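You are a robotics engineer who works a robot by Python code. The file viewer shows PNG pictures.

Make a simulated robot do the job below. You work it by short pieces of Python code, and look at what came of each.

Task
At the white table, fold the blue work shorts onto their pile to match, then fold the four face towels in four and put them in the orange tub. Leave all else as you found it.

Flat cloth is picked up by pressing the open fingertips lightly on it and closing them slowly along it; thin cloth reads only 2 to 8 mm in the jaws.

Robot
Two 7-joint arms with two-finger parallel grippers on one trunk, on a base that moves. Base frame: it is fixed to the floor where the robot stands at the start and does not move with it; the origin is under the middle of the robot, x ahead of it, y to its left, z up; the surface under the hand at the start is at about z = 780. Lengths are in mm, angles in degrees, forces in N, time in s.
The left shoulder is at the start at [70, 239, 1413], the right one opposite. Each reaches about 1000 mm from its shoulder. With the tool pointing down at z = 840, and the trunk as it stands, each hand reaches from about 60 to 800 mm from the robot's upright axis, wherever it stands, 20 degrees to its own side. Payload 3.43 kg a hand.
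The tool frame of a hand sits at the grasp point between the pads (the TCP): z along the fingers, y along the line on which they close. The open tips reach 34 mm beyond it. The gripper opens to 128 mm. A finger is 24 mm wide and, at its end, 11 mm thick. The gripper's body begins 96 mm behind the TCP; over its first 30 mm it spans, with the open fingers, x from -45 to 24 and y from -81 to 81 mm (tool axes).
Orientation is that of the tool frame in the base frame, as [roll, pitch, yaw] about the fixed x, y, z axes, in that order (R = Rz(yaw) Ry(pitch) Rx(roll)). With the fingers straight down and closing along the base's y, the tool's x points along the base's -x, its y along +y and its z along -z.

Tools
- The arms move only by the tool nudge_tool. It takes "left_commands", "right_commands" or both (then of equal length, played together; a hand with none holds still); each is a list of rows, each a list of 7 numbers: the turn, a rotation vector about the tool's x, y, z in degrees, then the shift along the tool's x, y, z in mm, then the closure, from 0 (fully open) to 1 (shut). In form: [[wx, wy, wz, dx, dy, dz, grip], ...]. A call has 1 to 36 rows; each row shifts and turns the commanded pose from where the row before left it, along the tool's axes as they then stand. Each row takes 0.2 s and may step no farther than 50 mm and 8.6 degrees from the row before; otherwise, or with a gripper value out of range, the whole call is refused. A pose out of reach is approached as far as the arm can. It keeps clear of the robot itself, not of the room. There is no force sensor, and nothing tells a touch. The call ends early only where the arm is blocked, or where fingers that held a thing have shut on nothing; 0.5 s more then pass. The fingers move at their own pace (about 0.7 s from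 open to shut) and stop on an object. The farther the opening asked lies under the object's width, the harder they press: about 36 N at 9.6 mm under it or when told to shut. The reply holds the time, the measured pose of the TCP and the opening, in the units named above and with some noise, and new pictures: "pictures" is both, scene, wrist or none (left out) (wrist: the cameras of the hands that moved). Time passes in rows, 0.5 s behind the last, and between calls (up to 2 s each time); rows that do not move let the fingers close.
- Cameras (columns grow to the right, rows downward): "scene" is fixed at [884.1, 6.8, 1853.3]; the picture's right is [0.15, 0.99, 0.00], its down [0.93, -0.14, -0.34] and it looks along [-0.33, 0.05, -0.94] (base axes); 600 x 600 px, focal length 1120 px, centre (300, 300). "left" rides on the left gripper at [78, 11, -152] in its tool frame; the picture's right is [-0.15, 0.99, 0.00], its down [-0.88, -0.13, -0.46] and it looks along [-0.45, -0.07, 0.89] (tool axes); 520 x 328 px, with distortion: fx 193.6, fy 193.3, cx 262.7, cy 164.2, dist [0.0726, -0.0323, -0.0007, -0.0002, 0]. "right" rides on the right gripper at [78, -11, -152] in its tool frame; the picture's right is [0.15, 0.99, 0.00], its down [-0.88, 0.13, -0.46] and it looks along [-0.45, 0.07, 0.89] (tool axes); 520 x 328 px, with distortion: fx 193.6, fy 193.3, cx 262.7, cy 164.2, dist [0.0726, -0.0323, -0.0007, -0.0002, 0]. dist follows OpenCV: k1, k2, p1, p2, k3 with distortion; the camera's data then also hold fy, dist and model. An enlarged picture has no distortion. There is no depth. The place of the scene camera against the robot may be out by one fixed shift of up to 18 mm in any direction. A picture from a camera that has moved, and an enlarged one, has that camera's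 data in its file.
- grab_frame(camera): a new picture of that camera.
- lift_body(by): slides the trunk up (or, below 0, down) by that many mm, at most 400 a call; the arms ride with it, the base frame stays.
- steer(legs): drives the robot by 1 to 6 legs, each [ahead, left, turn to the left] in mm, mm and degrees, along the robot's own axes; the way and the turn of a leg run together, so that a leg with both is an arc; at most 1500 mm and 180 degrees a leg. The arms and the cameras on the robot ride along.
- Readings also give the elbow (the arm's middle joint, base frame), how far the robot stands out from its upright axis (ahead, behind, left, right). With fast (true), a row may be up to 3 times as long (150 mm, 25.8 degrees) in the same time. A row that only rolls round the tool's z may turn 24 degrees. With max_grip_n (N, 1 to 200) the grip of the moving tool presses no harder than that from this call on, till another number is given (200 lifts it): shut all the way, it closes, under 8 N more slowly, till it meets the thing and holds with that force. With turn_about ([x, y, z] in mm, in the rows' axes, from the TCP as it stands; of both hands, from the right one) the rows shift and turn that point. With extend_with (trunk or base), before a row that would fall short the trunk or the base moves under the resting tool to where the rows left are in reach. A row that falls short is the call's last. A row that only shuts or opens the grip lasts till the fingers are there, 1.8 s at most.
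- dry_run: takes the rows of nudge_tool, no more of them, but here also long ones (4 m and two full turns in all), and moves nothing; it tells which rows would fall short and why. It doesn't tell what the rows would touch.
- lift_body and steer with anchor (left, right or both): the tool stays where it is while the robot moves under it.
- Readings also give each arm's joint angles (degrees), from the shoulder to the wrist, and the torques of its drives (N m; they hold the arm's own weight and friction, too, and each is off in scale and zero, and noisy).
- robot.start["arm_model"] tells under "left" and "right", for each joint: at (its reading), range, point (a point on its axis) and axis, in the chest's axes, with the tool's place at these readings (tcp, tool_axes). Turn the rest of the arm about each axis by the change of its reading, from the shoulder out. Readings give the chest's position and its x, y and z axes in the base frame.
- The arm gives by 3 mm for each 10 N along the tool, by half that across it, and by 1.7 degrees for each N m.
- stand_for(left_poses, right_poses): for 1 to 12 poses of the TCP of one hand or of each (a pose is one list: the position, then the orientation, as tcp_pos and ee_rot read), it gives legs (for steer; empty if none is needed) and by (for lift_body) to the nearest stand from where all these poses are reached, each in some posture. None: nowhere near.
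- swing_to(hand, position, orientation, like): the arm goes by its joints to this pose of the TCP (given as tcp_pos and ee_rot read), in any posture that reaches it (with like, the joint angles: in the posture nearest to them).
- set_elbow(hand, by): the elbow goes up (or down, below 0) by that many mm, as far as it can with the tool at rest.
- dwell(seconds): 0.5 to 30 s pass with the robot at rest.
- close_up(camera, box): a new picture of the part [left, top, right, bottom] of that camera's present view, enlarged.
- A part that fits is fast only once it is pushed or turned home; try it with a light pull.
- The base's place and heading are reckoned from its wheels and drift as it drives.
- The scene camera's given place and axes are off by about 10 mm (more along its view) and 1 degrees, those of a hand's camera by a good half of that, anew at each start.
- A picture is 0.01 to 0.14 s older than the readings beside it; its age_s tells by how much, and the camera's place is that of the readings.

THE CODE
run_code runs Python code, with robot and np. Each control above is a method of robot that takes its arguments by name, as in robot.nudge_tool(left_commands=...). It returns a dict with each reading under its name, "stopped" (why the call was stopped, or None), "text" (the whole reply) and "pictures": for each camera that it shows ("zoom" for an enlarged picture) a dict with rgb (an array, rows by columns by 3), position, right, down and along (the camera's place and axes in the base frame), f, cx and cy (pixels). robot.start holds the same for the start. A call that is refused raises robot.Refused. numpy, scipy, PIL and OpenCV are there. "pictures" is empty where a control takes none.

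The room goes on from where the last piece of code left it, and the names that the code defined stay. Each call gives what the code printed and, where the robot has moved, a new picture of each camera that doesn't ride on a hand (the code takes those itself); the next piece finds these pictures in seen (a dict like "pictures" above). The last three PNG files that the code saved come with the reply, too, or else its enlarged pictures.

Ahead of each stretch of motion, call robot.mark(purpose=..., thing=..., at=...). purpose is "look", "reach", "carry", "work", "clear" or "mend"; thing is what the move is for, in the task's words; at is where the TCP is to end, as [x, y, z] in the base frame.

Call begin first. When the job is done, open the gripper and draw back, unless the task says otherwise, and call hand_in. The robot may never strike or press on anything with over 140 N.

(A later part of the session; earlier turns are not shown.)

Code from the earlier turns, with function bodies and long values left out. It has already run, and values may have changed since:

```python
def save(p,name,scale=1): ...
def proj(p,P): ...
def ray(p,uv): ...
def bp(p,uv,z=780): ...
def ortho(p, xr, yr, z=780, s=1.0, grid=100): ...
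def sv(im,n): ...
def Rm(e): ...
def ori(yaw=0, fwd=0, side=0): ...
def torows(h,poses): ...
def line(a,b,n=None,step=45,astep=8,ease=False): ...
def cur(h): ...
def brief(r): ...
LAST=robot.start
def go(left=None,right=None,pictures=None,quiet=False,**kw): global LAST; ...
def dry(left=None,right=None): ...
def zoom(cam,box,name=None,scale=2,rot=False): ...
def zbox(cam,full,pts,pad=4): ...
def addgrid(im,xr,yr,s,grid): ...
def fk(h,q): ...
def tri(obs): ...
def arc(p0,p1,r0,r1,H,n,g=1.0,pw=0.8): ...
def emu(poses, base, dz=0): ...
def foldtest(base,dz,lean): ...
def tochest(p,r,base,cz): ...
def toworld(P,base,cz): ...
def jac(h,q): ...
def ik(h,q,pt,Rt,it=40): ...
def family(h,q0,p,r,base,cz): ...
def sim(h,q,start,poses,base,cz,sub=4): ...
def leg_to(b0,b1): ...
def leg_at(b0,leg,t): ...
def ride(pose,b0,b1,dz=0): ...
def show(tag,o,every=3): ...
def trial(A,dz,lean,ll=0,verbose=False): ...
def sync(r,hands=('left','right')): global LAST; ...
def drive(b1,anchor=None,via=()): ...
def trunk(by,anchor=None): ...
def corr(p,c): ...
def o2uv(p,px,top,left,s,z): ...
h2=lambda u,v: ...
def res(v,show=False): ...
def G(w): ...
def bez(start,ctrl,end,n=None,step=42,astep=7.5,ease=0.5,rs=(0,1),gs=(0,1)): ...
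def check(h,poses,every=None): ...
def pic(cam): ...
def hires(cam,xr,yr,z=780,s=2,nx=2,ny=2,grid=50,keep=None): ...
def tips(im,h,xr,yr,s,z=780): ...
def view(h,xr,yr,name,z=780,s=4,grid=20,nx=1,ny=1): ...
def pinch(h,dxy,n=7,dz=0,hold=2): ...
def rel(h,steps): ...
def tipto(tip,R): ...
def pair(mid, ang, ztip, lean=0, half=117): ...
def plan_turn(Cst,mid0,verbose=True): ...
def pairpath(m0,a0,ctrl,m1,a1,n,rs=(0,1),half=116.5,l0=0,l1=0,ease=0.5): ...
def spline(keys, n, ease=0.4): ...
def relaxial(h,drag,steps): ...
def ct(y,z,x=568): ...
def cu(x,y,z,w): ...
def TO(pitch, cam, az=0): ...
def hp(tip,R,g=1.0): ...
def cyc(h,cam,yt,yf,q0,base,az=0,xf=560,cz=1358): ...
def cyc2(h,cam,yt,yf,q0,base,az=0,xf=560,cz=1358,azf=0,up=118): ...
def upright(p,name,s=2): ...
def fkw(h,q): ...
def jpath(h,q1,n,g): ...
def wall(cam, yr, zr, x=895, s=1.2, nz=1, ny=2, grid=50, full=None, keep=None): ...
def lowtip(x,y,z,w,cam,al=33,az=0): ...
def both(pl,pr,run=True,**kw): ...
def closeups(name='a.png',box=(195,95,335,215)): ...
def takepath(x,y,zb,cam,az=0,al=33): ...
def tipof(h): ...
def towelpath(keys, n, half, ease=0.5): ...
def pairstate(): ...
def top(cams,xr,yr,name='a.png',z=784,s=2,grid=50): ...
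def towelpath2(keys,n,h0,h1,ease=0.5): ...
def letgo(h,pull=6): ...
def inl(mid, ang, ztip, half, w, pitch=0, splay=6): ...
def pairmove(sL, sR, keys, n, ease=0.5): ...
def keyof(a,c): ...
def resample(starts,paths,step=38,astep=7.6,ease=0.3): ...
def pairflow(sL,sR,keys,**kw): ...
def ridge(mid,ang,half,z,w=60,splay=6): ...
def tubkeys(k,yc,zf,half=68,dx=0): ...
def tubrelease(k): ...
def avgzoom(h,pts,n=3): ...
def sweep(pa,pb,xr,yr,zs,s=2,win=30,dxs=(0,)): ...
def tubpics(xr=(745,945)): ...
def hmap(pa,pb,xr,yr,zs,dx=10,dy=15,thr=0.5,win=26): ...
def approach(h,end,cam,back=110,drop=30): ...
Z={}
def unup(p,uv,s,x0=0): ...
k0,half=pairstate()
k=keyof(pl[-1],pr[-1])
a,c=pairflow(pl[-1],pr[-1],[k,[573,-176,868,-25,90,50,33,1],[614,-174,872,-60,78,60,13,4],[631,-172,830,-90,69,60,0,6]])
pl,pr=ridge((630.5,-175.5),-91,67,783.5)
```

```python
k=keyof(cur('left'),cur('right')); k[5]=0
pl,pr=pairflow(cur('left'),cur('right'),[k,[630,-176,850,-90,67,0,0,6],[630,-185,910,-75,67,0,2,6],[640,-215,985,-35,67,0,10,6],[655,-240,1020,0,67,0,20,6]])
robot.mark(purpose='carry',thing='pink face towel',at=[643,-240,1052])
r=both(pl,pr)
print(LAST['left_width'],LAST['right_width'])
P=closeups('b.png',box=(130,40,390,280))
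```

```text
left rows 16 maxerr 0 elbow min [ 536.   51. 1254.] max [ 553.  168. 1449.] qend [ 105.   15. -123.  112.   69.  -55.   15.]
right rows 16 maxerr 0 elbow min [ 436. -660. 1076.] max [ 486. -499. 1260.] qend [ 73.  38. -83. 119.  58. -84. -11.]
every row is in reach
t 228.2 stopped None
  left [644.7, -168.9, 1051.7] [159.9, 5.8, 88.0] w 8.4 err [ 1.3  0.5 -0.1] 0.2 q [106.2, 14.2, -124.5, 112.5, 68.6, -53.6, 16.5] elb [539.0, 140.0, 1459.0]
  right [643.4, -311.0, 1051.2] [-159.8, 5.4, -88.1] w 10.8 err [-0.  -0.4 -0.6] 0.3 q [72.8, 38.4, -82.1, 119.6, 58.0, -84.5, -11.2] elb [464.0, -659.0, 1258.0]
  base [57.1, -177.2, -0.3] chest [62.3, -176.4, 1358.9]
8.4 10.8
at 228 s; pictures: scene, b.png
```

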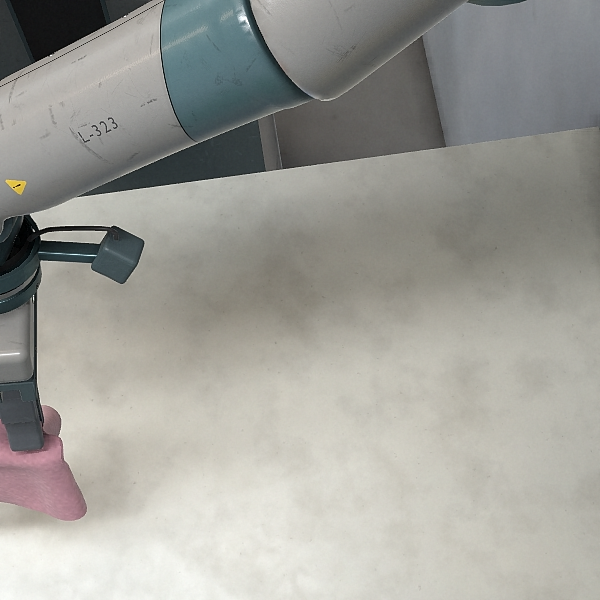

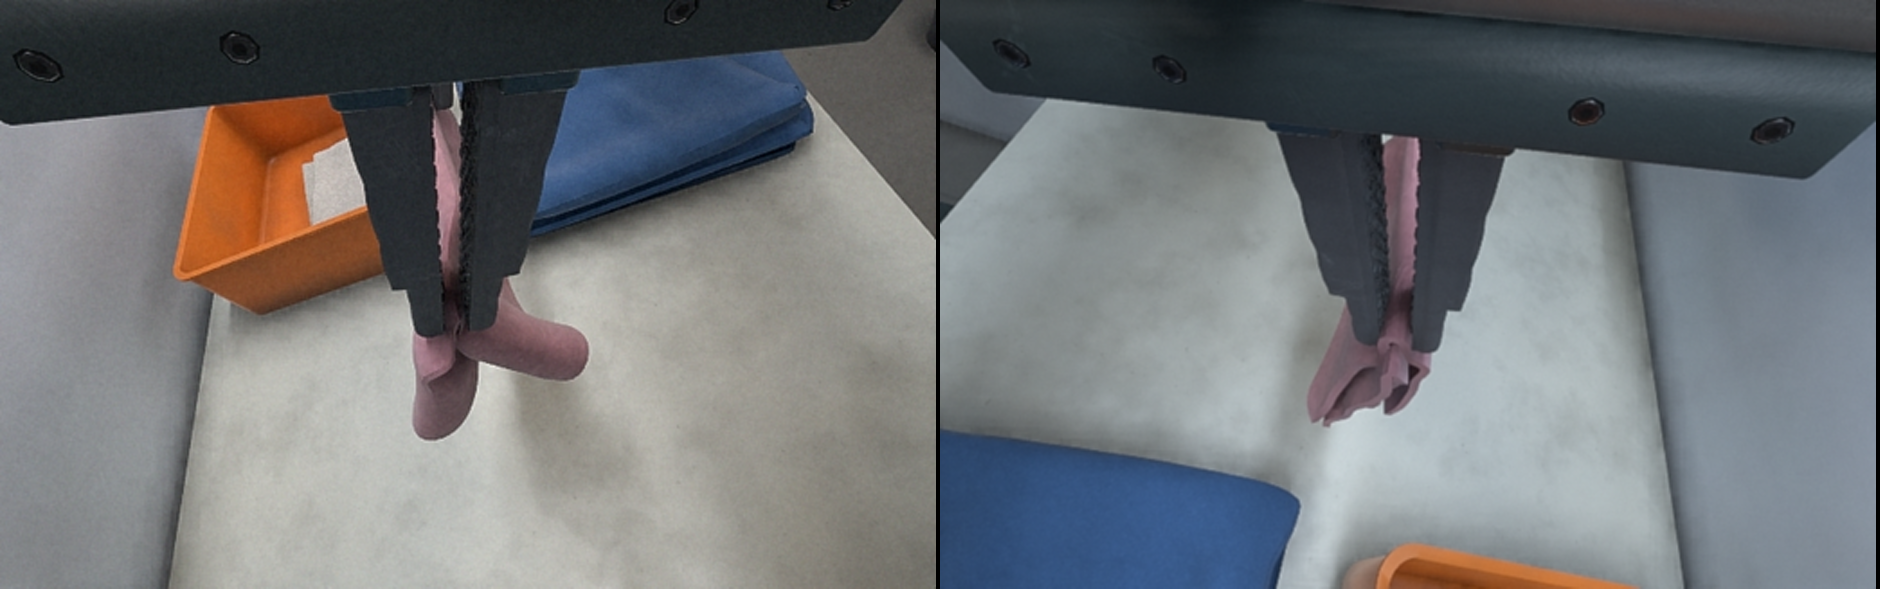

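```python
S=pic('scene')
for nm,a,b in(('far',(432,428),(76,513)),('near',(578,358),(52,413))):
    X,e=tri([(P['left'],unup(P['left'],a,1.8)),(S,b)]); print(nm,X.round(),e,(X-tipof('left')).round())
def onsphere(p,uv,c,R):
    d=ray(p,uv); o=p['position']-c; b=o@d; t=-b+np.sqrt(max(0,b*b-o@o+R*R)); return (p['position']+t*d-c).round()
for a in((432,428),(578,358)): print('L',onsphere(P['left'],unup(P['left'],a,1.8),tipof('left'),108))
for a in((1322,423),(1395,412)): print('R',onsphere(P['right'],unup(P['right'],a,1.8,940),tipof('right'),104))
robot.mark(purpose='carry',thing='pink face towel',at=[698,-443,1052])
drive((112,-380,0))
top(('left',),(720,980),(-660,-380),'b.png',z=803,s=2.5,grid=20)
```

```text
far [ 705. -151.  932.] [2.9, 2.9] [ 50.  22. -88.]
near [ 619. -164.  941.] [3.9, 3.9] [-36.   9. -79.]
L [ 52.  17. -93.]
L [ -37.   -3. -101.]
R [  -6.  -20. -102.]
R [ 34.  -4. -98.]
t 230.4 stopped None
  left [701.3, -370.1, 1051.5] [159.9, 5.6, 88.0] w 8.4 err [0. 0. 0.] 0.0 q [106.2, 14.1, -124.5, 112.4, 68.8, -53.7, 16.4] elb [594.9, -60.0, 1459.0]
  right [699.9, -512.3, 1051.0] [-159.9, 5.6, -88.2] w 10.8 err [0. 0. 0.] 0.0 q [72.8, 38.5, -82.1, 119.6, 58.1, -84.5, -11.3] elb [520.0, -858.0, 1258.0]
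  base [114.5, -372.7, -0.3] chest [118.7, -377.4, 1358.8]
at 231 s; pictures: scene, b.png
```

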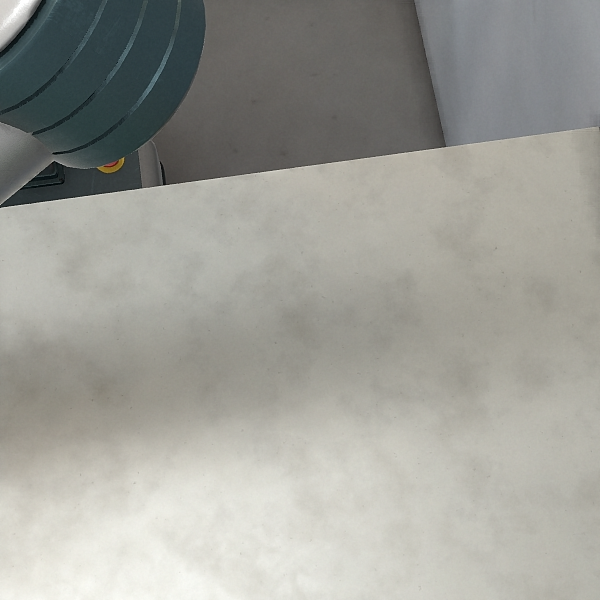

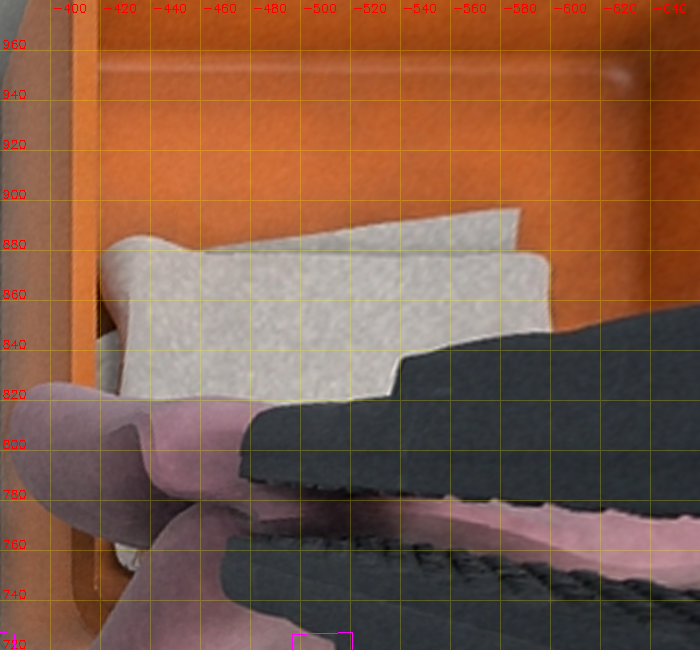

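```python
k=keyof(cur('left'),cur('right')); print(np.round(k,1)); yc=-518
pl,pr=pairflow(cur('left'),cur('right'),[k,[795,yc+18,1016,0,67,0,29,6],[875,yc+2,982,0,67,0,38,6],[922,yc,930,0,67,0,43,6]],step=32)
robot.mark(purpose='carry',thing='pink face towel',at=[899,yc,955])
r=both(pl,pr)
P=closeups('b.png',box=(130,40,390,280))
```

```text
[ 7.1220e+02 -4.4120e+02  1.0195e+03 -6.0000e-01  6.7600e+01  0.0000e+00
  2.0100e+01  5.7000e+00]
left rows 9 maxerr 0 elbow min [ 600. -178. 1325.] max [ 612.  -79. 1453.] qend [  88.   -2. -129.   71.   45.  -45.   17.]
right rows 9 maxerr 0 elbow min [ 493. -889. 1199.] max [ 510. -849. 1260.] qend [ 63.  37. -83.  88.  32. -51. -25.]
every row is in reach
t 234.0 stopped None
  left [898.7, -445.9, 955.4] [136.8, 4.6, 85.9] w 8.1 err [-0.2  1.5  0.7] 0.2 q [87.0, -0.1, -125.5, 72.1, 42.9, -47.2, 15.4] elb [610.0, -166.0, 1317.0]
  right [898.4, -587.1, 955.6] [-136.8, 4.4, -85.9] w 10.5 err [-0.5  1.5  0.9] 0.0 q [63.2, 37.1, -83.0, 88.4, 32.1, -51.5, -25.0] elb [503.0, -849.0, 1200.0]
  base [114.5, -372.5, -0.3] chest [119.0, -376.2, 1358.7]
at 234 s; pictures: scene, b.png
```

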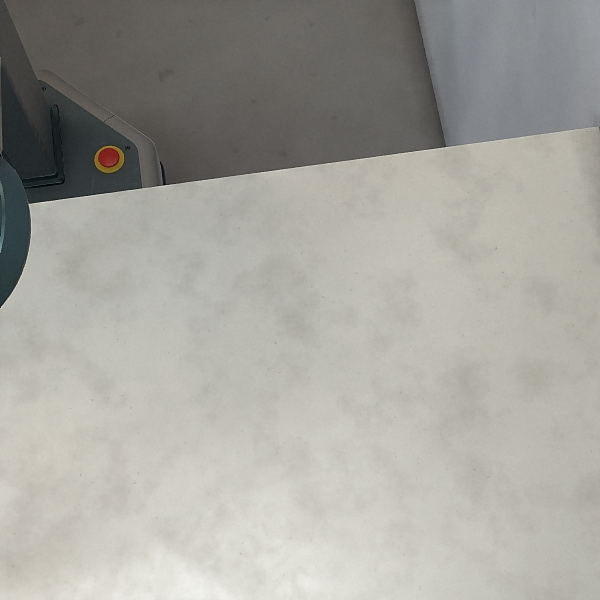

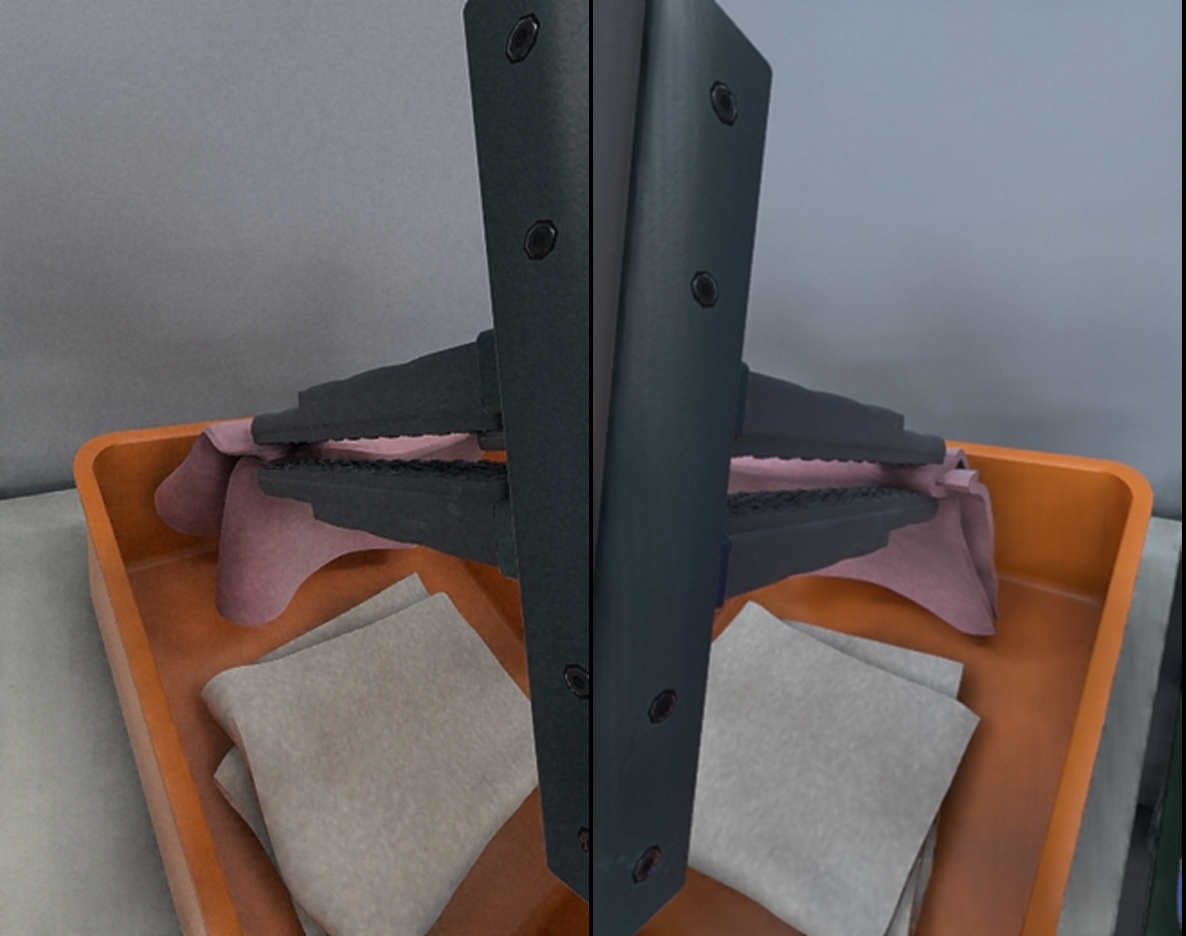

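```python
def laykeys(k,zt,yc=-518,half=67,xe=773):
    return [k,[908,yc,zt+107,0,half,0,41,6],[880,yc,zt+95,0,half,0,36,6],[845,yc,zt+76,0,half,0,28,6],[810,yc,zt+49,0,half,0,18,6],[xe+12,yc,zt+27,0,half,0,10,6],[xe,yc,zt+17,0,half,0,7,6]]
k=keyof(cur('left'),cur('right'))
pl,pr=pairflow(cur('left'),cur('right'),laykeys(k,805),step=20)
robot.mark(purpose='carry',thing='pink face towel',at=[769,-518,856])
r=both(pl,pr)
tubpics((745,920))
top(('left','right'),(720,960),(-660,-380),'b.png',z=820,s=2.5,grid=20)
```

```text
left rows 9 maxerr 0 elbow min [ 602. -170. 1265.] max [ 609. -163. 1309.] qend [  79.   -0. -120.   66.   87.  -50.  -18.]
right rows 9 maxerr 0 elbow min [ 495. -858. 1192.] max [ 506. -839. 1202.] qend [ 62.  36. -88.  84.  67. -65. -40.]
every row is in reach
t 237.1 stopped None
  left [769.2, -446.5, 856.5] [172.8, 6.3, 89.3] w 7.8 err [0.3 0.9 0.9] 0.4 q [79.6, 0.8, -119.5, 67.4, 85.4, -50.3, -17.5] elb [603.0, -161.0, 1266.0]
  right [769.2, -587.0, 856.4] [-173.1, 6.0, -89.1] w 10.8 err [0.3 1.6 0.8] 0.2 q [62.2, 35.5, -86.3, 83.8, 66.8, -66.2, -39.9] elb [506.0, -839.0, 1190.0]
  base [114.5, -372.5, -0.3] chest [118.6, -376.1, 1359.0]
at 237 s; pictures: scene, a.png, b.png
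```

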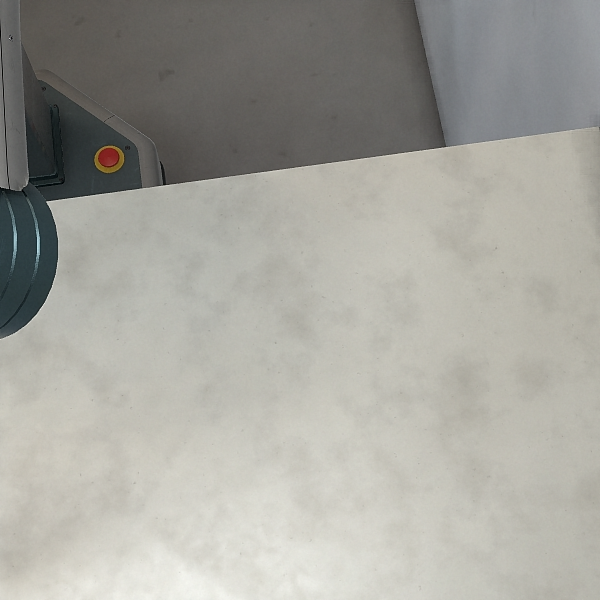

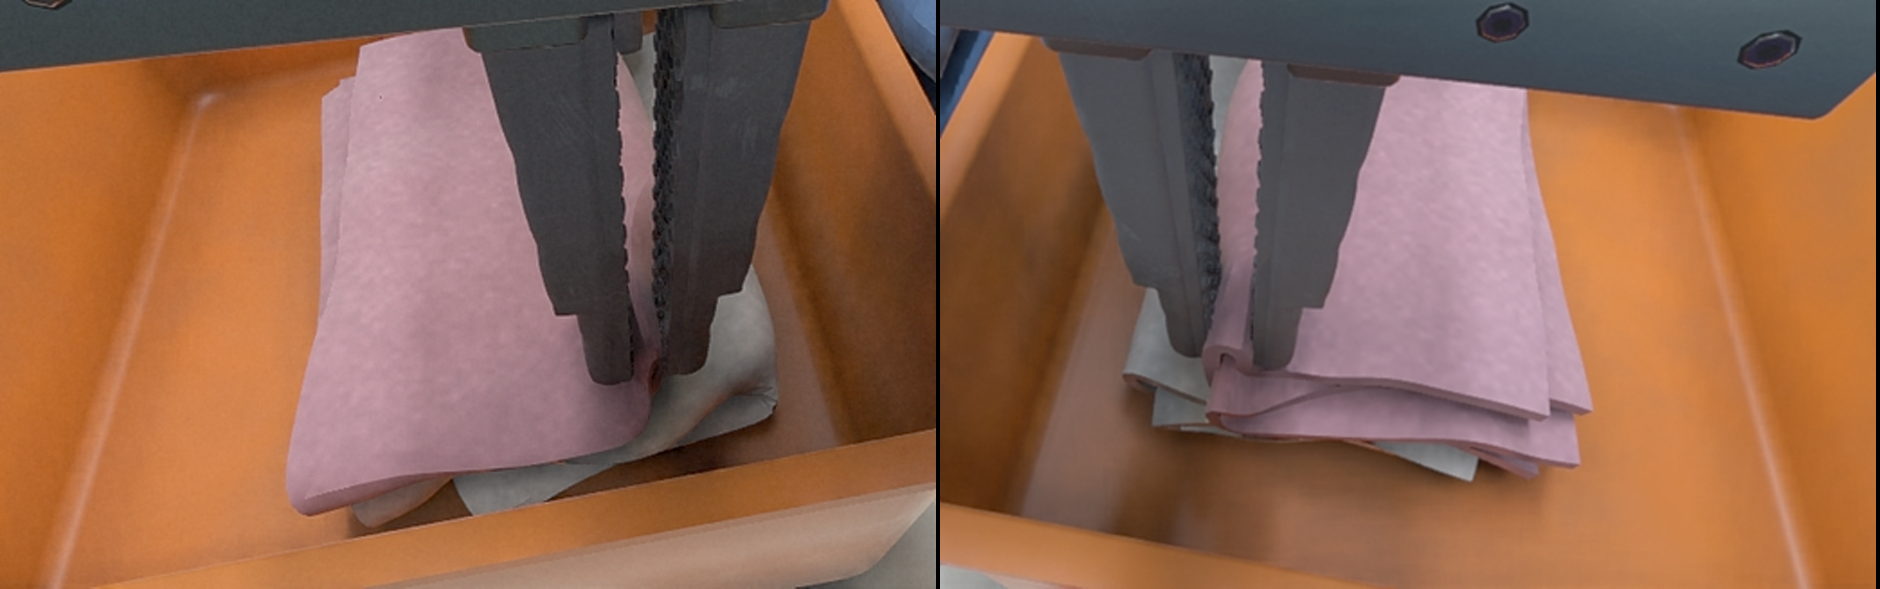

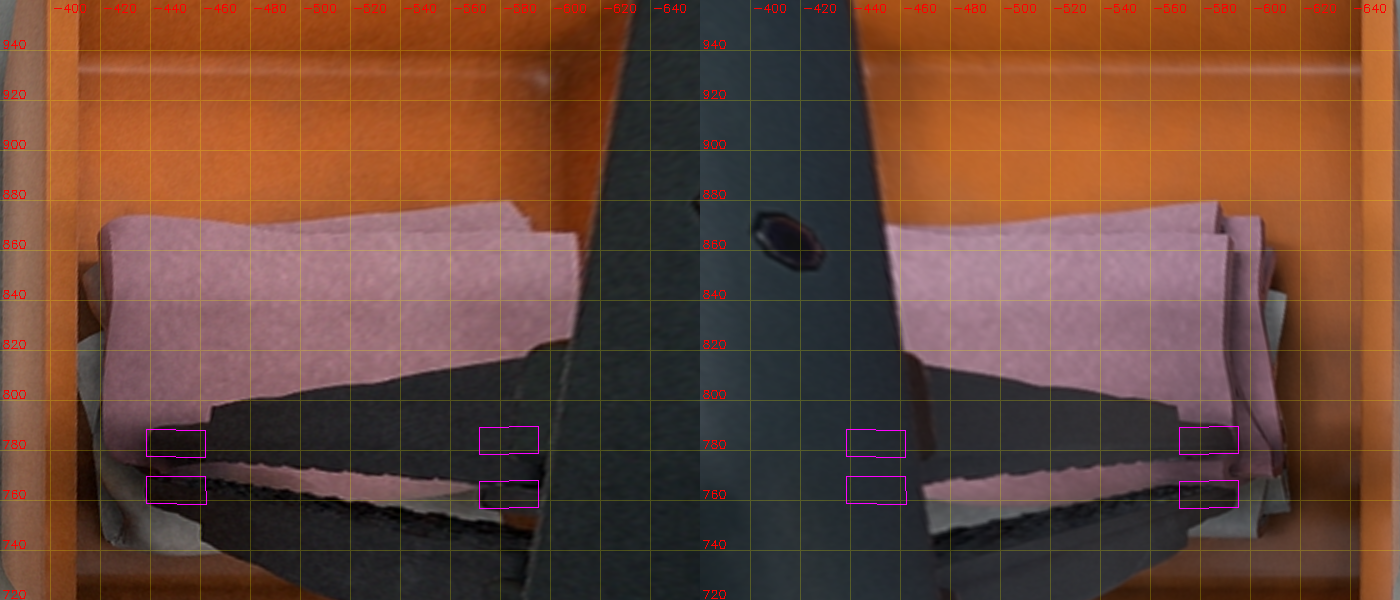

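```python
hmap(Z['left'],Z['right'],(780,890),(-630,-410),np.arange(800,850,1.))
p=avgzoom('left',[[x,y,812] for x in (745,890) for y in (-440,-410)],5); a=p['rgb'].astype(float); p['rgb']=np.clip(255*(a/255)**0.55,0,255).astype(np.uint8); upright(p,'a.png',3)
```

```text
-430 -445 -460 -475 -490 -505 -520 -535 -550 -565 -580 -595 -610
880  802  807  816  817  815  813  815  816  819  820  820    .    .
870  802  843  818  828  833  837  839  838  839  821  822  836    .
860  801    .    .  828  827  848  829  828  828  829  823  830  824
850  800    .    .  828  827  828  829  829  828  844  830  831  837
840    .    .    .    .  827  827  829  828  828  829  830  831  819
830  827    .    .  807  826  826  827  827  826  827  829  831  819
820  824    .    .    .    .  825  825  825    .    .    .  838    .
810  822    .    .    .    .  800  819  813    .    .    .  837  827
800  820    .    .    .    .  802  814  813  806    .    .    .  825
790  817    .    .    .    .    .  802  800    .    .    .    .    .
at 237 s; pictures: a.png
```

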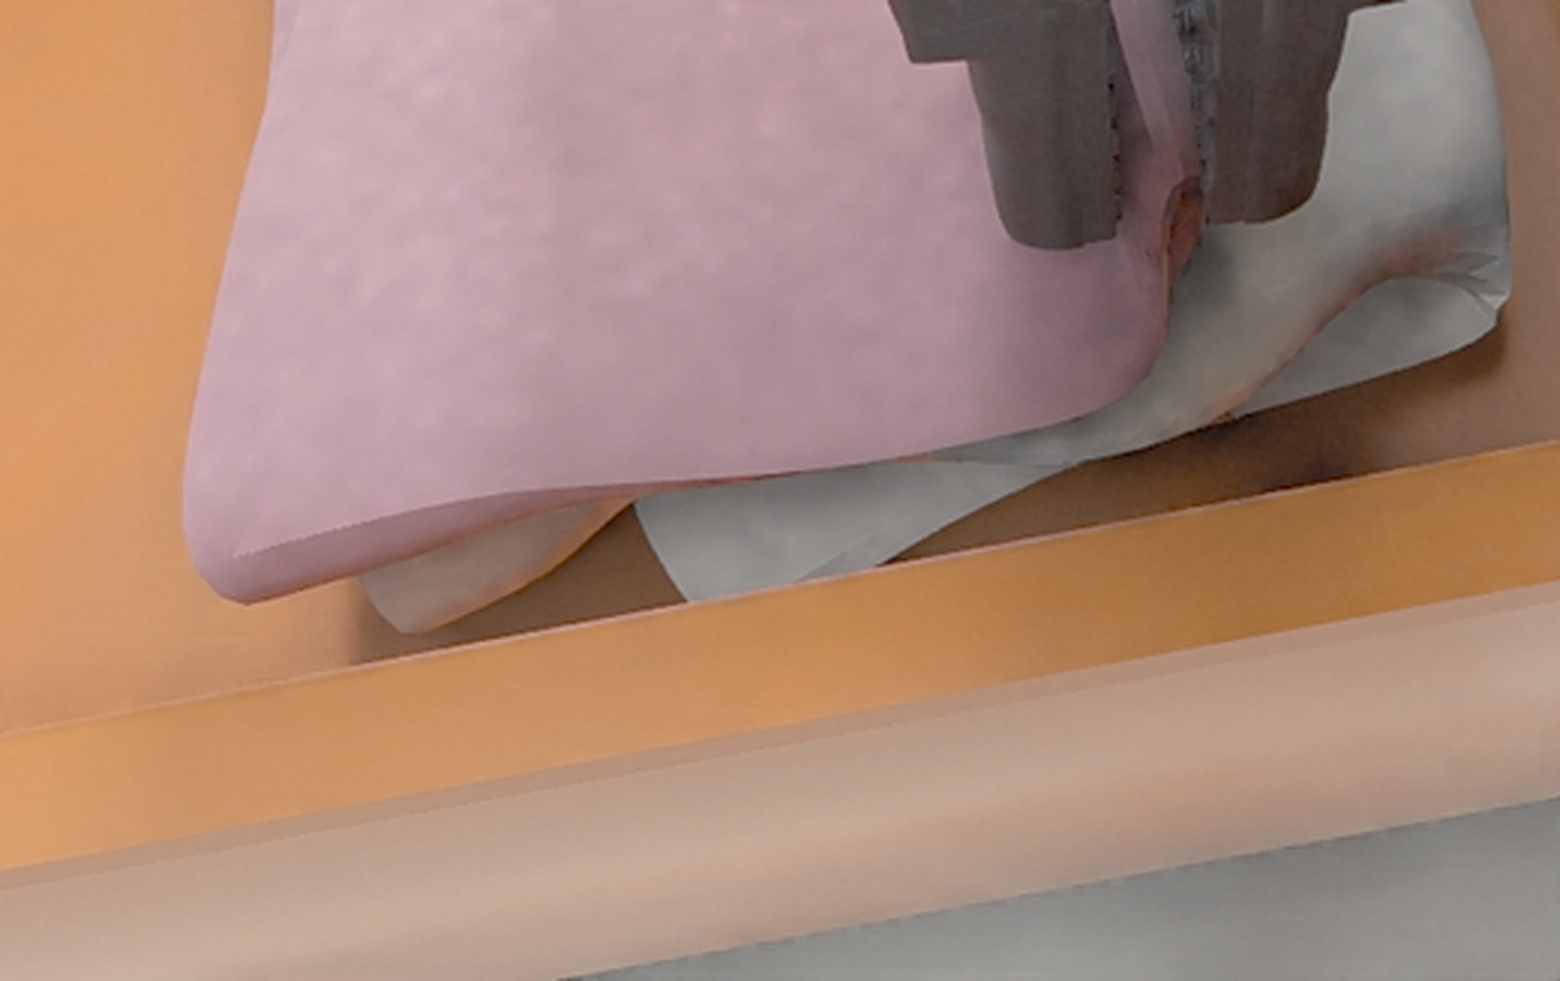

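```python
def tubout(k):
    x,y,z,ang,half,w,p,s=k
    K=[[x-3,y,z+2,ang,half,17,p,s],[x-6,y,z+6,ang,half,24,p-1,s],[x-7,y,z+14,ang,half,25,p-1,s],[x-7,y,z+30,ang,half,26,p,s]]
    Q=[inl(q[:2],q[3],q[2],q[4],q[5],q[6],q[7]) for q in K]; pl=[a for a,_ in Q]; pr=[c for _,c in Q]
    a,c=pairflow(pl[-1],pr[-1],[K[-1],[x-3,y+4,max(895,z+60),0,half+2,32,13,6],[768,y+22,955,0,74,40,30,4],[760,y+48,995,0,82,46,48,2]])
    return pl+a,pr+c
k=keyof(cur('left'),cur('right'))
robot.mark(purpose='clear',thing='pink face towel',at=[735,-470,1018])
r=both(*tubout(k))
tubpics((735,900))
top(('left','right'),(720,960),(-660,-380),'b.png',z=825,s=2.5,grid=20)
hmap(Z['left'],Z['right'],(740,890),(-630,-410),np.arange(800,860,1.))
```

```text
left rows 11 maxerr 0 elbow min [ 602. -164. 1265.] max [ 613. -119. 1386.] qend [  96.    6. -129.  113.   32.  -77.   40.]
right rows 11 maxerr 0 elbow min [ 471. -892. 1189.] max [ 504. -841. 1228.] qend [ 61.  44. -87. 125.  16. -80.  -5.]
every row is in reach
t 240.1 stopped None
  left [734.5, -385.3, 1018.6] [132.0, 1.4, 88.5] w 45.9 err [-0.2  1.5  0.9] 0.1 q [95.1, 7.1, -127.8, 113.9, 31.1, -77.3, 39.1] elb [612.0, -111.0, 1381.0]
  right [734.6, -551.9, 1018.3] [-132.0, 1.6, -88.7] w 44.3 err [-0.1  1.3  0.6] 0.3 q [62.3, 43.3, -88.2, 124.8, 15.6, -79.8, -3.6] elb [475.0, -886.0, 1208.0]
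  base [114.5, -372.5, -0.3] chest [118.0, -376.1, 1362.8]
    -430 -445 -460 -475 -490 -505 -520 -535 -550 -565 -580 -595 -610
880  830  824  822  822  822  823  827  830  826  829  822  825  822
870  831  836  834  828  836  839  840  844  842  833    .  824  823
860  832  846  836  835  851  853  855  854  828  830  830  832  823
850  805  851  842  842  840  856  855  857  828  829  830  831  822
840    .  851  849  855    .    .    .    .  827  828  829  831  818
830    .  852    .  859    .  835    .  805    .    .  829  831  820
820    .    .    .    .    .  844    .    .  803    .    .  830  820
810  834    .  834    .    .    .    .    .  838    .  847  830  828
800    .    .    .    .    .    .    .    .    .    .    .  840  830
790    .    .    .  835    .    .    .    .    .    .    .  820    .
780    .    .  859    .    .    .    .    .    .    .    .    .    .
770    .    .    .  827    .    .    .    .    .  816    .    .    .
760    .  816  802  800  807  800  800    .    .    .    .    .    .
750  850  810  830  828  805  805  800    .    .    .  842    .  856
at 240 s; pictures: scene, a.png, b.png
```

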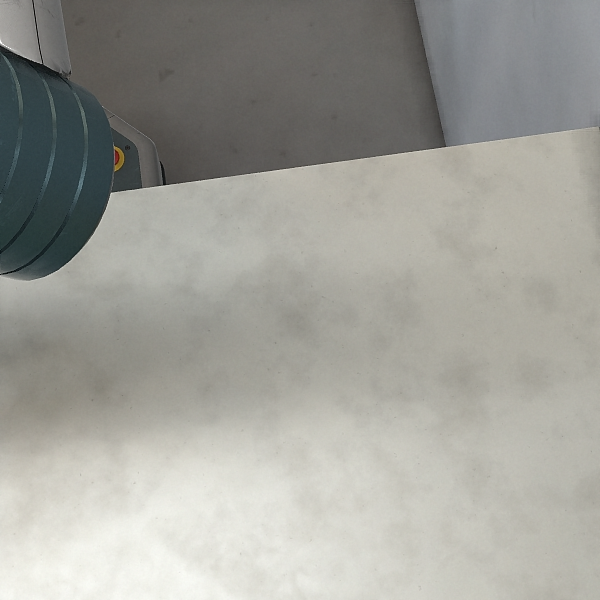

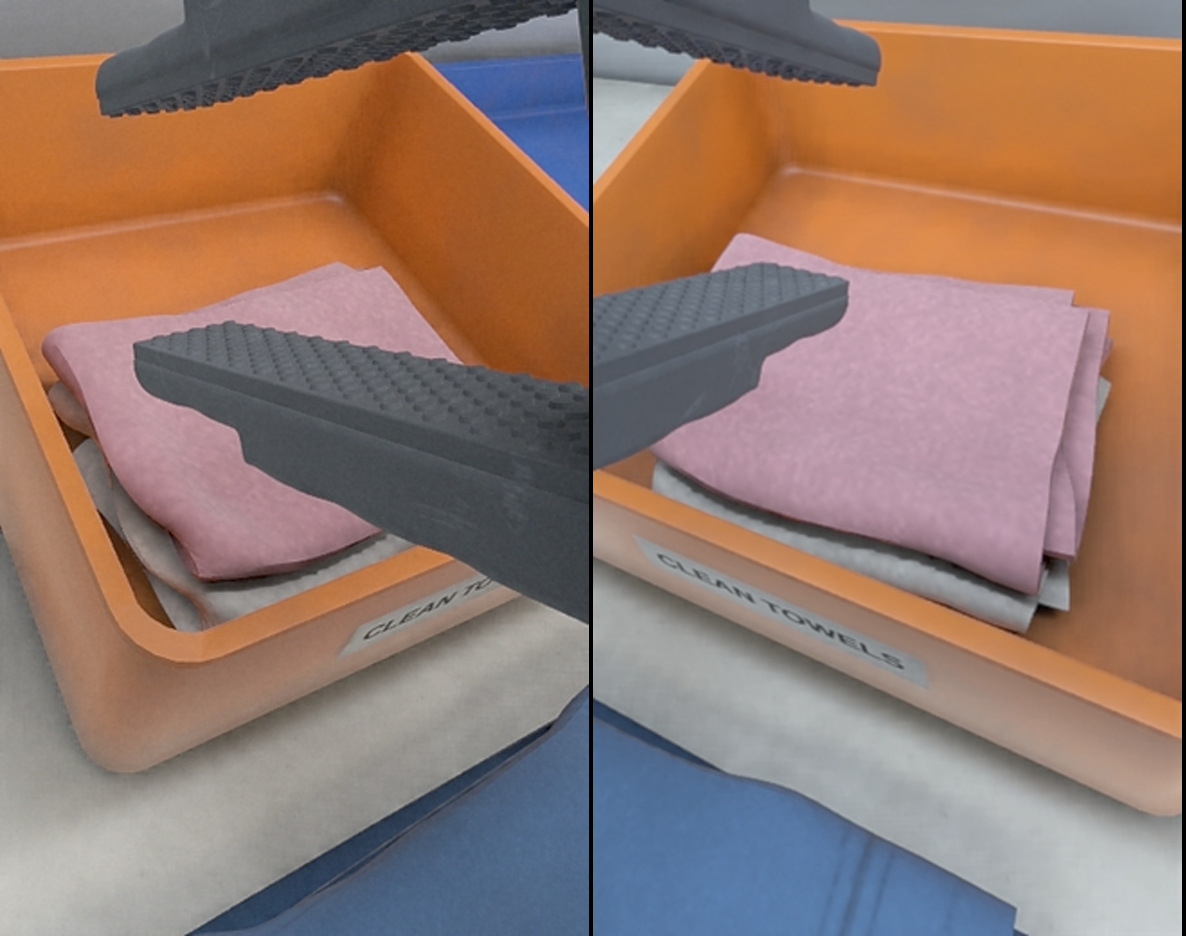

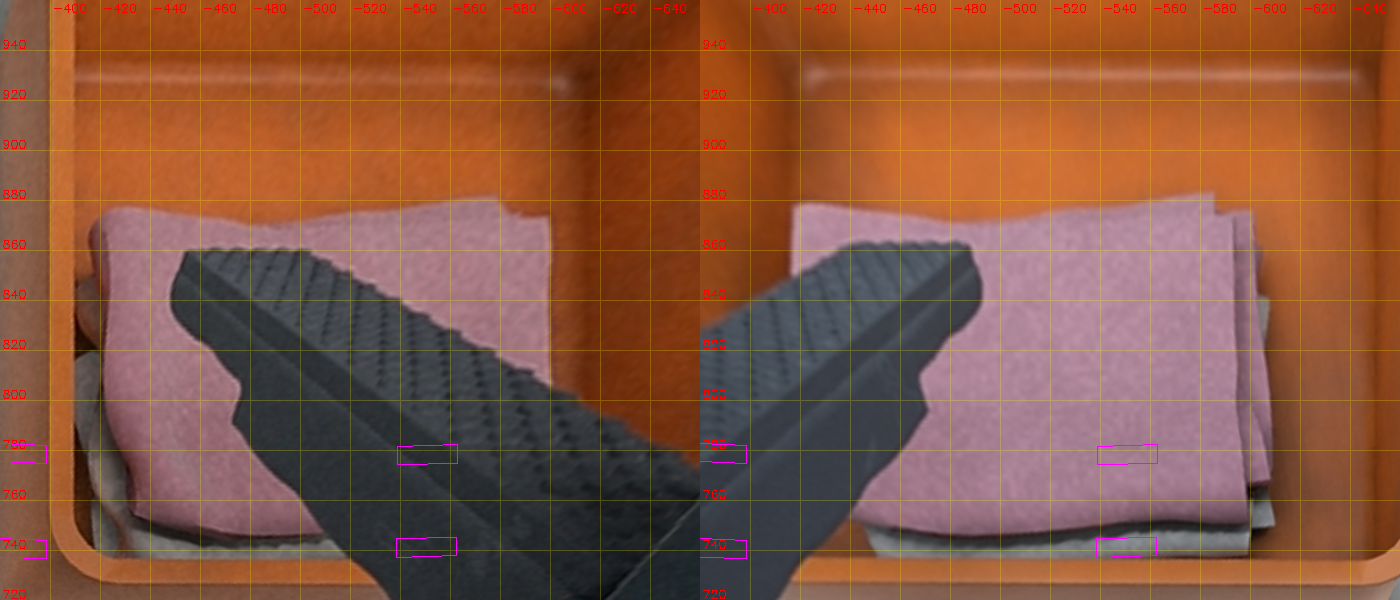

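```python
def simtake(b,yl,yr_,yend,az=0,xend=580,verbose=False):
    b0=LAST['robot x, y, heading']; cz=LAST['chest position'][2]; y=(yl+yr_)/2; half=(yl-yr_)/2
    a,c=towelpath([[915,y,1137,123,0,az,0],[830,y+(yend-y)*0.1,1150,108,0,az*0.8,0],[730,y+(yend-y)*0.4,1205,80,0,az*0.5,0],[640,y+(yend-y)*0.8,1265,50,0,az*0.2,0],[xend,yend,1290,30,0,0,0]],19,half)
    for h,yy,cam,T in(('left',yl,1,a),('right',yr_,-1,c)):
        s=ride(cur(h),b0,b); e=lowtip(872,yy,1092,50,cam,az=az)
        P=bez(s,[e[0]+[-110,-10,-30]],e,n=15)+takepath(903,yy,1113,cam,az)+T
        o=sim(h,np.array(LAST[h+'_joint angles']),s,P,b,cz,sub=2); E=np.array([x[2][3] for x in o])
        print(h,'maxerr',round(max(x[1] for x in o)),'elb min',E.min(0).round(),'max',E.max(0).round(),'qend',o[-1][0].round())
        if verbose:
            for i in range(0,len(o),4): print(i,o[i][0].round(),round(o[i][1]),o[i][2][3].round())
print(robot.start['arm_model']['left']['range'])
simtake((45,-140,0),40,-153,-135,verbose=True)
simtake((45,-160,0),40,-153,-155)
```

```text
[[-66.0, 170.0], [-23.0, 147.0], [-147.0, 147.0], [2.0, 144.0], [-164.0, 164.0], [-115.0, 115.0], [-172.0, 172.0]]
left maxerr 0 elb min [ 393.  127. 1253.] max [ 542.  277. 1636.] qend [ 136.   28. -114.  130.   91.  -69.    9.]
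0 [  94.    7. -129.  114.   28.  -79.   41.] 0 [ 542.  127. 1376.]
4 [  92.   11. -138.  117.    6.  -93.   48.] 0 [ 539.  158. 1356.]
8 [  87.   15. -146.  107.  -18. -104.   53.] 0 [ 530.  194. 1319.]
12 [  81.   15. -147.   85.  -31. -106.   59.] 0 [ 522.  195. 1274.]
16 [  78.   12. -145.   66.  -32. -100.   64.] 0 [ 522.  170. 1253.]
20 [  80.   12. -145.   66.  -31.  -98.   64.] 0 [ 526.  170. 1267.]
24 [  79.   12. -145.   64.  -31.  -97.   65.] 0 [ 524.  167. 1259.]
28 [  88.   17. -146.   91.  -28. -102.   56.] 0 [ 527.  208. 1322.]
32 [ 101.   23. -142.  122.  -13. -100.   46.] 0 [ 513.  249. 1415.]
36 [ 118.   27. -129.  139.   25.  -87.   37.] 0 [ 470.  270. 1532.]
40 [ 133.   28. -118.  136.   69.  -71.   21.] 0 [ 410.  275. 1619.]
right maxerr 0 elb min [ 409. -646. 1122.] max [ 515. -375. 1406.] qend [  94.   26.  -64.  130.   80. -115.    6.]
0 [ 61.  43. -89. 125.  11. -80.  -3.] 0 [ 409. -646. 1202.]
4 [ 57.  34. -92. 120. -14. -85.   3.] 0 [ 426. -590. 1159.]
8 [ 55.  23. -96. 102. -42. -84.  12.] 0 [ 446. -514. 1127.]
12 [ 56.  12. -98.  75. -62. -83.  28.] 0 [ 463. -439. 1122.]
16 [ 58.   5. -98.  54. -66. -80.  41.] 0 [ 476. -383. 1134.]
20 [ 60.   5. -97.  54. -65. -78.  40.] 0 [ 484. -383. 1146.]
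24 [ 60.   4. -98.  51. -66. -78.  42.] 0 [ 482. -377. 1144.]
28 [ 59.  14. -95.  82. -55. -81.  21.] 0 [ 476. -455. 1146.]
32 [ 61.  22. -89. 114. -30. -91.  -2.] 0 [ 473. -510. 1170.]
36 [  68.   22.  -71.  134.    9. -113.  -14.] 0 [ 496. -509. 1220.]
40 [  90.   25.  -69.  134.   60. -115.    5.] 0 [ 513. -536. 1378.]
left maxerr 0 elb min [ 390.  107. 1254.] max [ 542.  258. 1641.] qend [ 137.   28. -115.  130.   91.  -68.    9.]
right maxerr 0 elb min [ 409. -665. 1121.] max [ 517. -374. 1406.] qend [  94.   26.  -64.  130.   80. -115.    6.]
at 240 s; pictures: none, as the robot has not moved
```

```python
robot.mark(purpose='reach',thing='green face towel',at=[666,-242,1018])
drive((45,-145,0))
K1={'left':[],'right':[]}
a=wall('left',(-210,100),(1070,1250),x=904,s=2,ny=1,keep=K1['left']); b=wall('right',(-210,100),(1070,1250),x=904,s=2,ny=1,keep=K1['right'])
sv(np.hstack([a,b]),'a.png')
sv(np.hstack([upright(pic('left'),None,1.5),upright(pic('right'),None,1.5)]),'b.png')
```

```text
t 242.3 stopped None
  left [664.9, -149.0, 1018.9] [132.0, 1.5, 88.6] w 45.9 err [0. 0. 0.] 0.0 q [95.1, 7.2, -127.8, 113.9, 31.1, -77.3, 39.1] elb [543.0, 124.0, 1381.0]
  right [665.1, -315.4, 1018.9] [-132.0, 1.5, -88.5] w 44.3 err [0. 0. 0.] 0.0 q [62.3, 43.2, -88.2, 124.8, 15.6, -79.9, -3.6] elb [407.0, -652.0, 1209.0]
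  base [42.6, -141.6, -0.3] chest [48.2, -141.1, 1362.8]
at 242 s; pictures: scene, a.png, b.png
```

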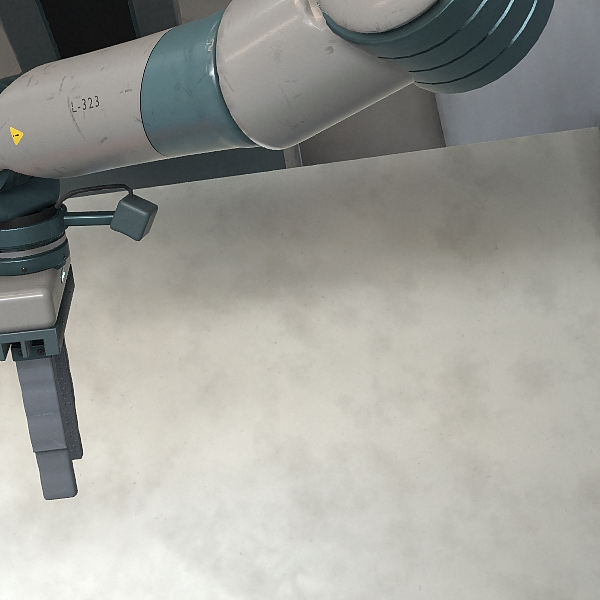

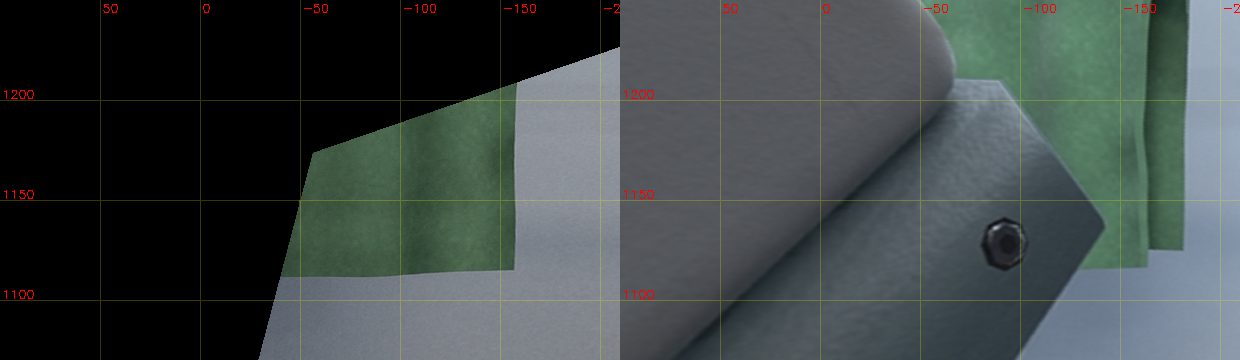

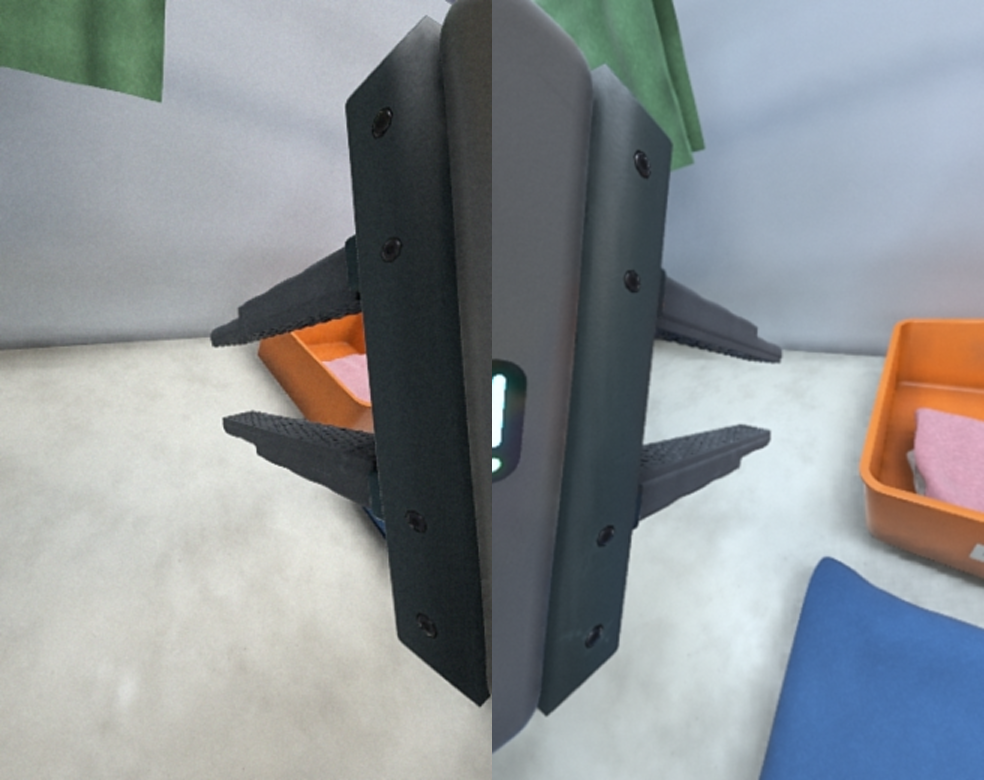

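```python
eL=lowtip(872,53,1090,50,1); eR=lowtip(872,-141,1096,50,-1)
pl=bez(cur('left'),[eL[0]+[-110,-30,-30]],eL,n=15); pr=bez(cur('right'),[eR[0]+[-110,-30,-30]],eR,n=15)
robot.mark(purpose='reach',thing='green face towel',at=[float(v) for v in eL[0]])
r=both(pl,pr)
P=closeups('a.png',box=(170,70,360,240))
a=wall('left',(-210,100),(1070,1250),x=904,s=2,ny=2); b=wall('right',(-210,100),(1070,1250),x=904,s=2,ny=2)
sv(np.hstack([a,b]),'b.png')
```

```text
left rows 15 maxerr 0 elbow min [ 517.  130. 1254.] max [ 540.  208. 1378.] qend [  78.   15. -147.   74.  -34. -106.   63.]
right rows 15 maxerr 0 elbow min [ 408. -644. 1124.] max [ 467. -395. 1201.] qend [ 57.   6. -99.  61. -66. -84.  35.]
every row is in reach
t 246.6 stopped None
  left [829.9, 52.7, 1092.4] [57.1, -0.1, 89.8] w 48.9 err [ 0.  -0.3 -0. ] 0.2 q [68.3, 24.8, -120.8, 74.8, -55.9, -93.9, 49.7] elb [481.0, 250.0, 1200.0]
  right [829.7, -140.3, 1098.3] [-57.1, 0.1, -89.9] w 50.2 err [-0.2  0.7 -0.1] 0.2 q [57.0, 6.4, -98.6, 62.6, -66.5, -83.8, 34.8] elb [469.0, -399.0, 1126.0]
  base [42.7, -141.8, -0.3] chest [49.4, -140.3, 1363.2]
at 247 s; pictures: scene, a.png, b.png
```

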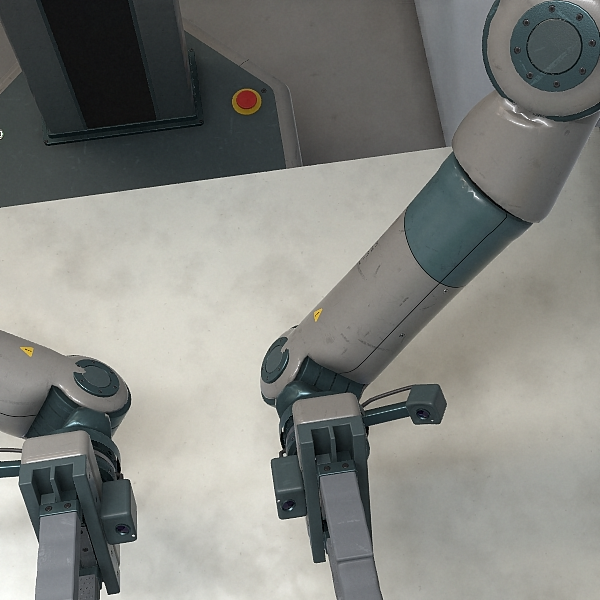

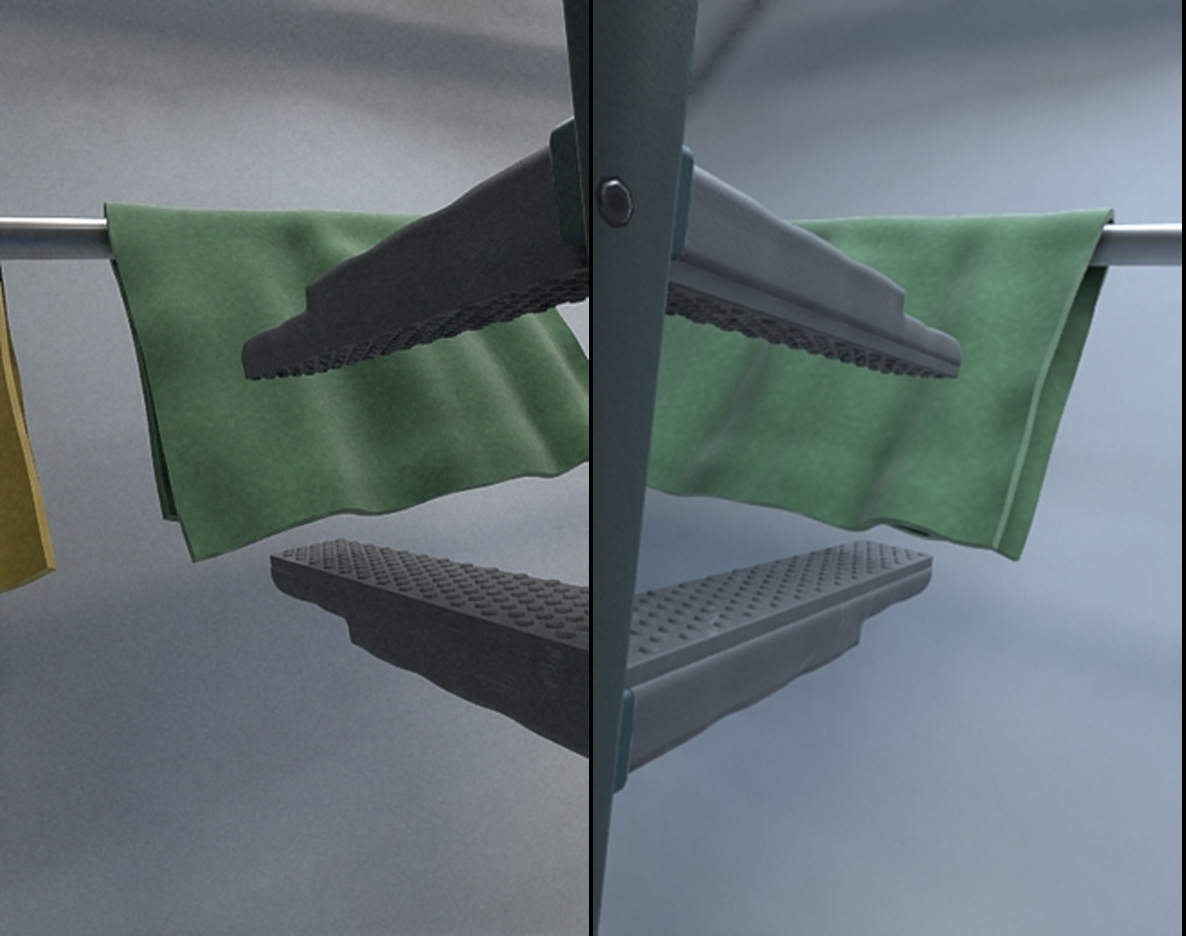

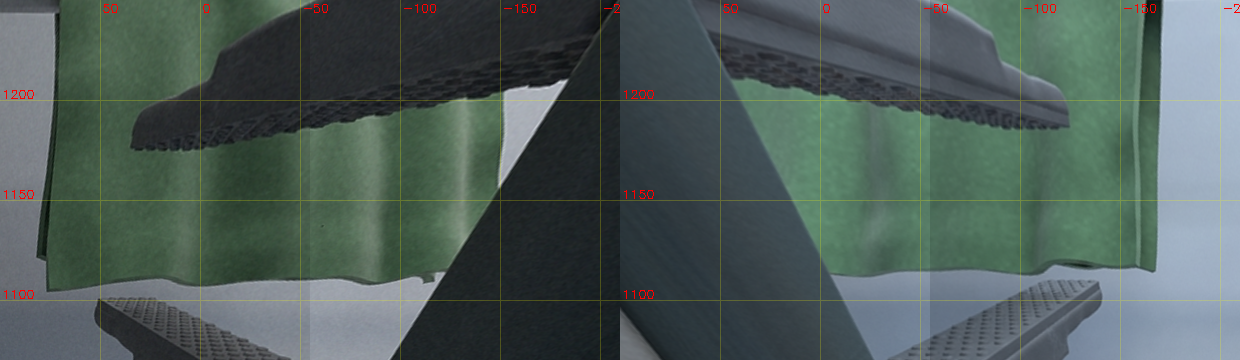

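```python
tl=takepath(905,57,1106,1); tr=takepath(902,-140,1114.5,-1)
pl=line(cur('left'),tl[0],n=2)+tl[1:]; pr=line(cur('right'),tr[0],n=2)+tr[1:]
robot.mark(purpose='reach',thing='green face towel',at=[float(v) for v in pl[-1][0]])
r=both(pl,pr)
P=closeups('a.png')
```

```text
left rows 11 maxerr 0 elbow min [ 481.  221. 1196.] max [ 491.  241. 1210.] qend [  69.   21. -119.   62.  -54.  -86.   56.]
right rows 11 maxerr 0 elbow min [ 468. -386. 1128.] max [ 480. -360. 1147.] qend [ 60.   1. -98.  49. -65. -77.  42.]
every row is in reach
t 249.7 stopped None
  left [889.1, 56.9, 1110.5] [57.0, 0.1, 89.8] w 6.5 err [ 0.7 -0.1 -0.3] 0.2 q [69.6, 21.3, -119.1, 63.3, -54.1, -86.3, 55.5] elb [493.0, 225.0, 1206.0]
  right [885.8, -140.1, 1119.2] [-57.1, -0.1, -90.0] w 4.6 err [ 0.4 -0.1 -0.1] 0.1 q [59.6, 2.2, -96.6, 50.3, -66.2, -77.2, 41.0] elb [481.0, -367.0, 1144.0]
  base [42.7, -141.8, -0.3] chest [49.8, -140.3, 1363.7]
at 250 s; pictures: scene, a.png
```

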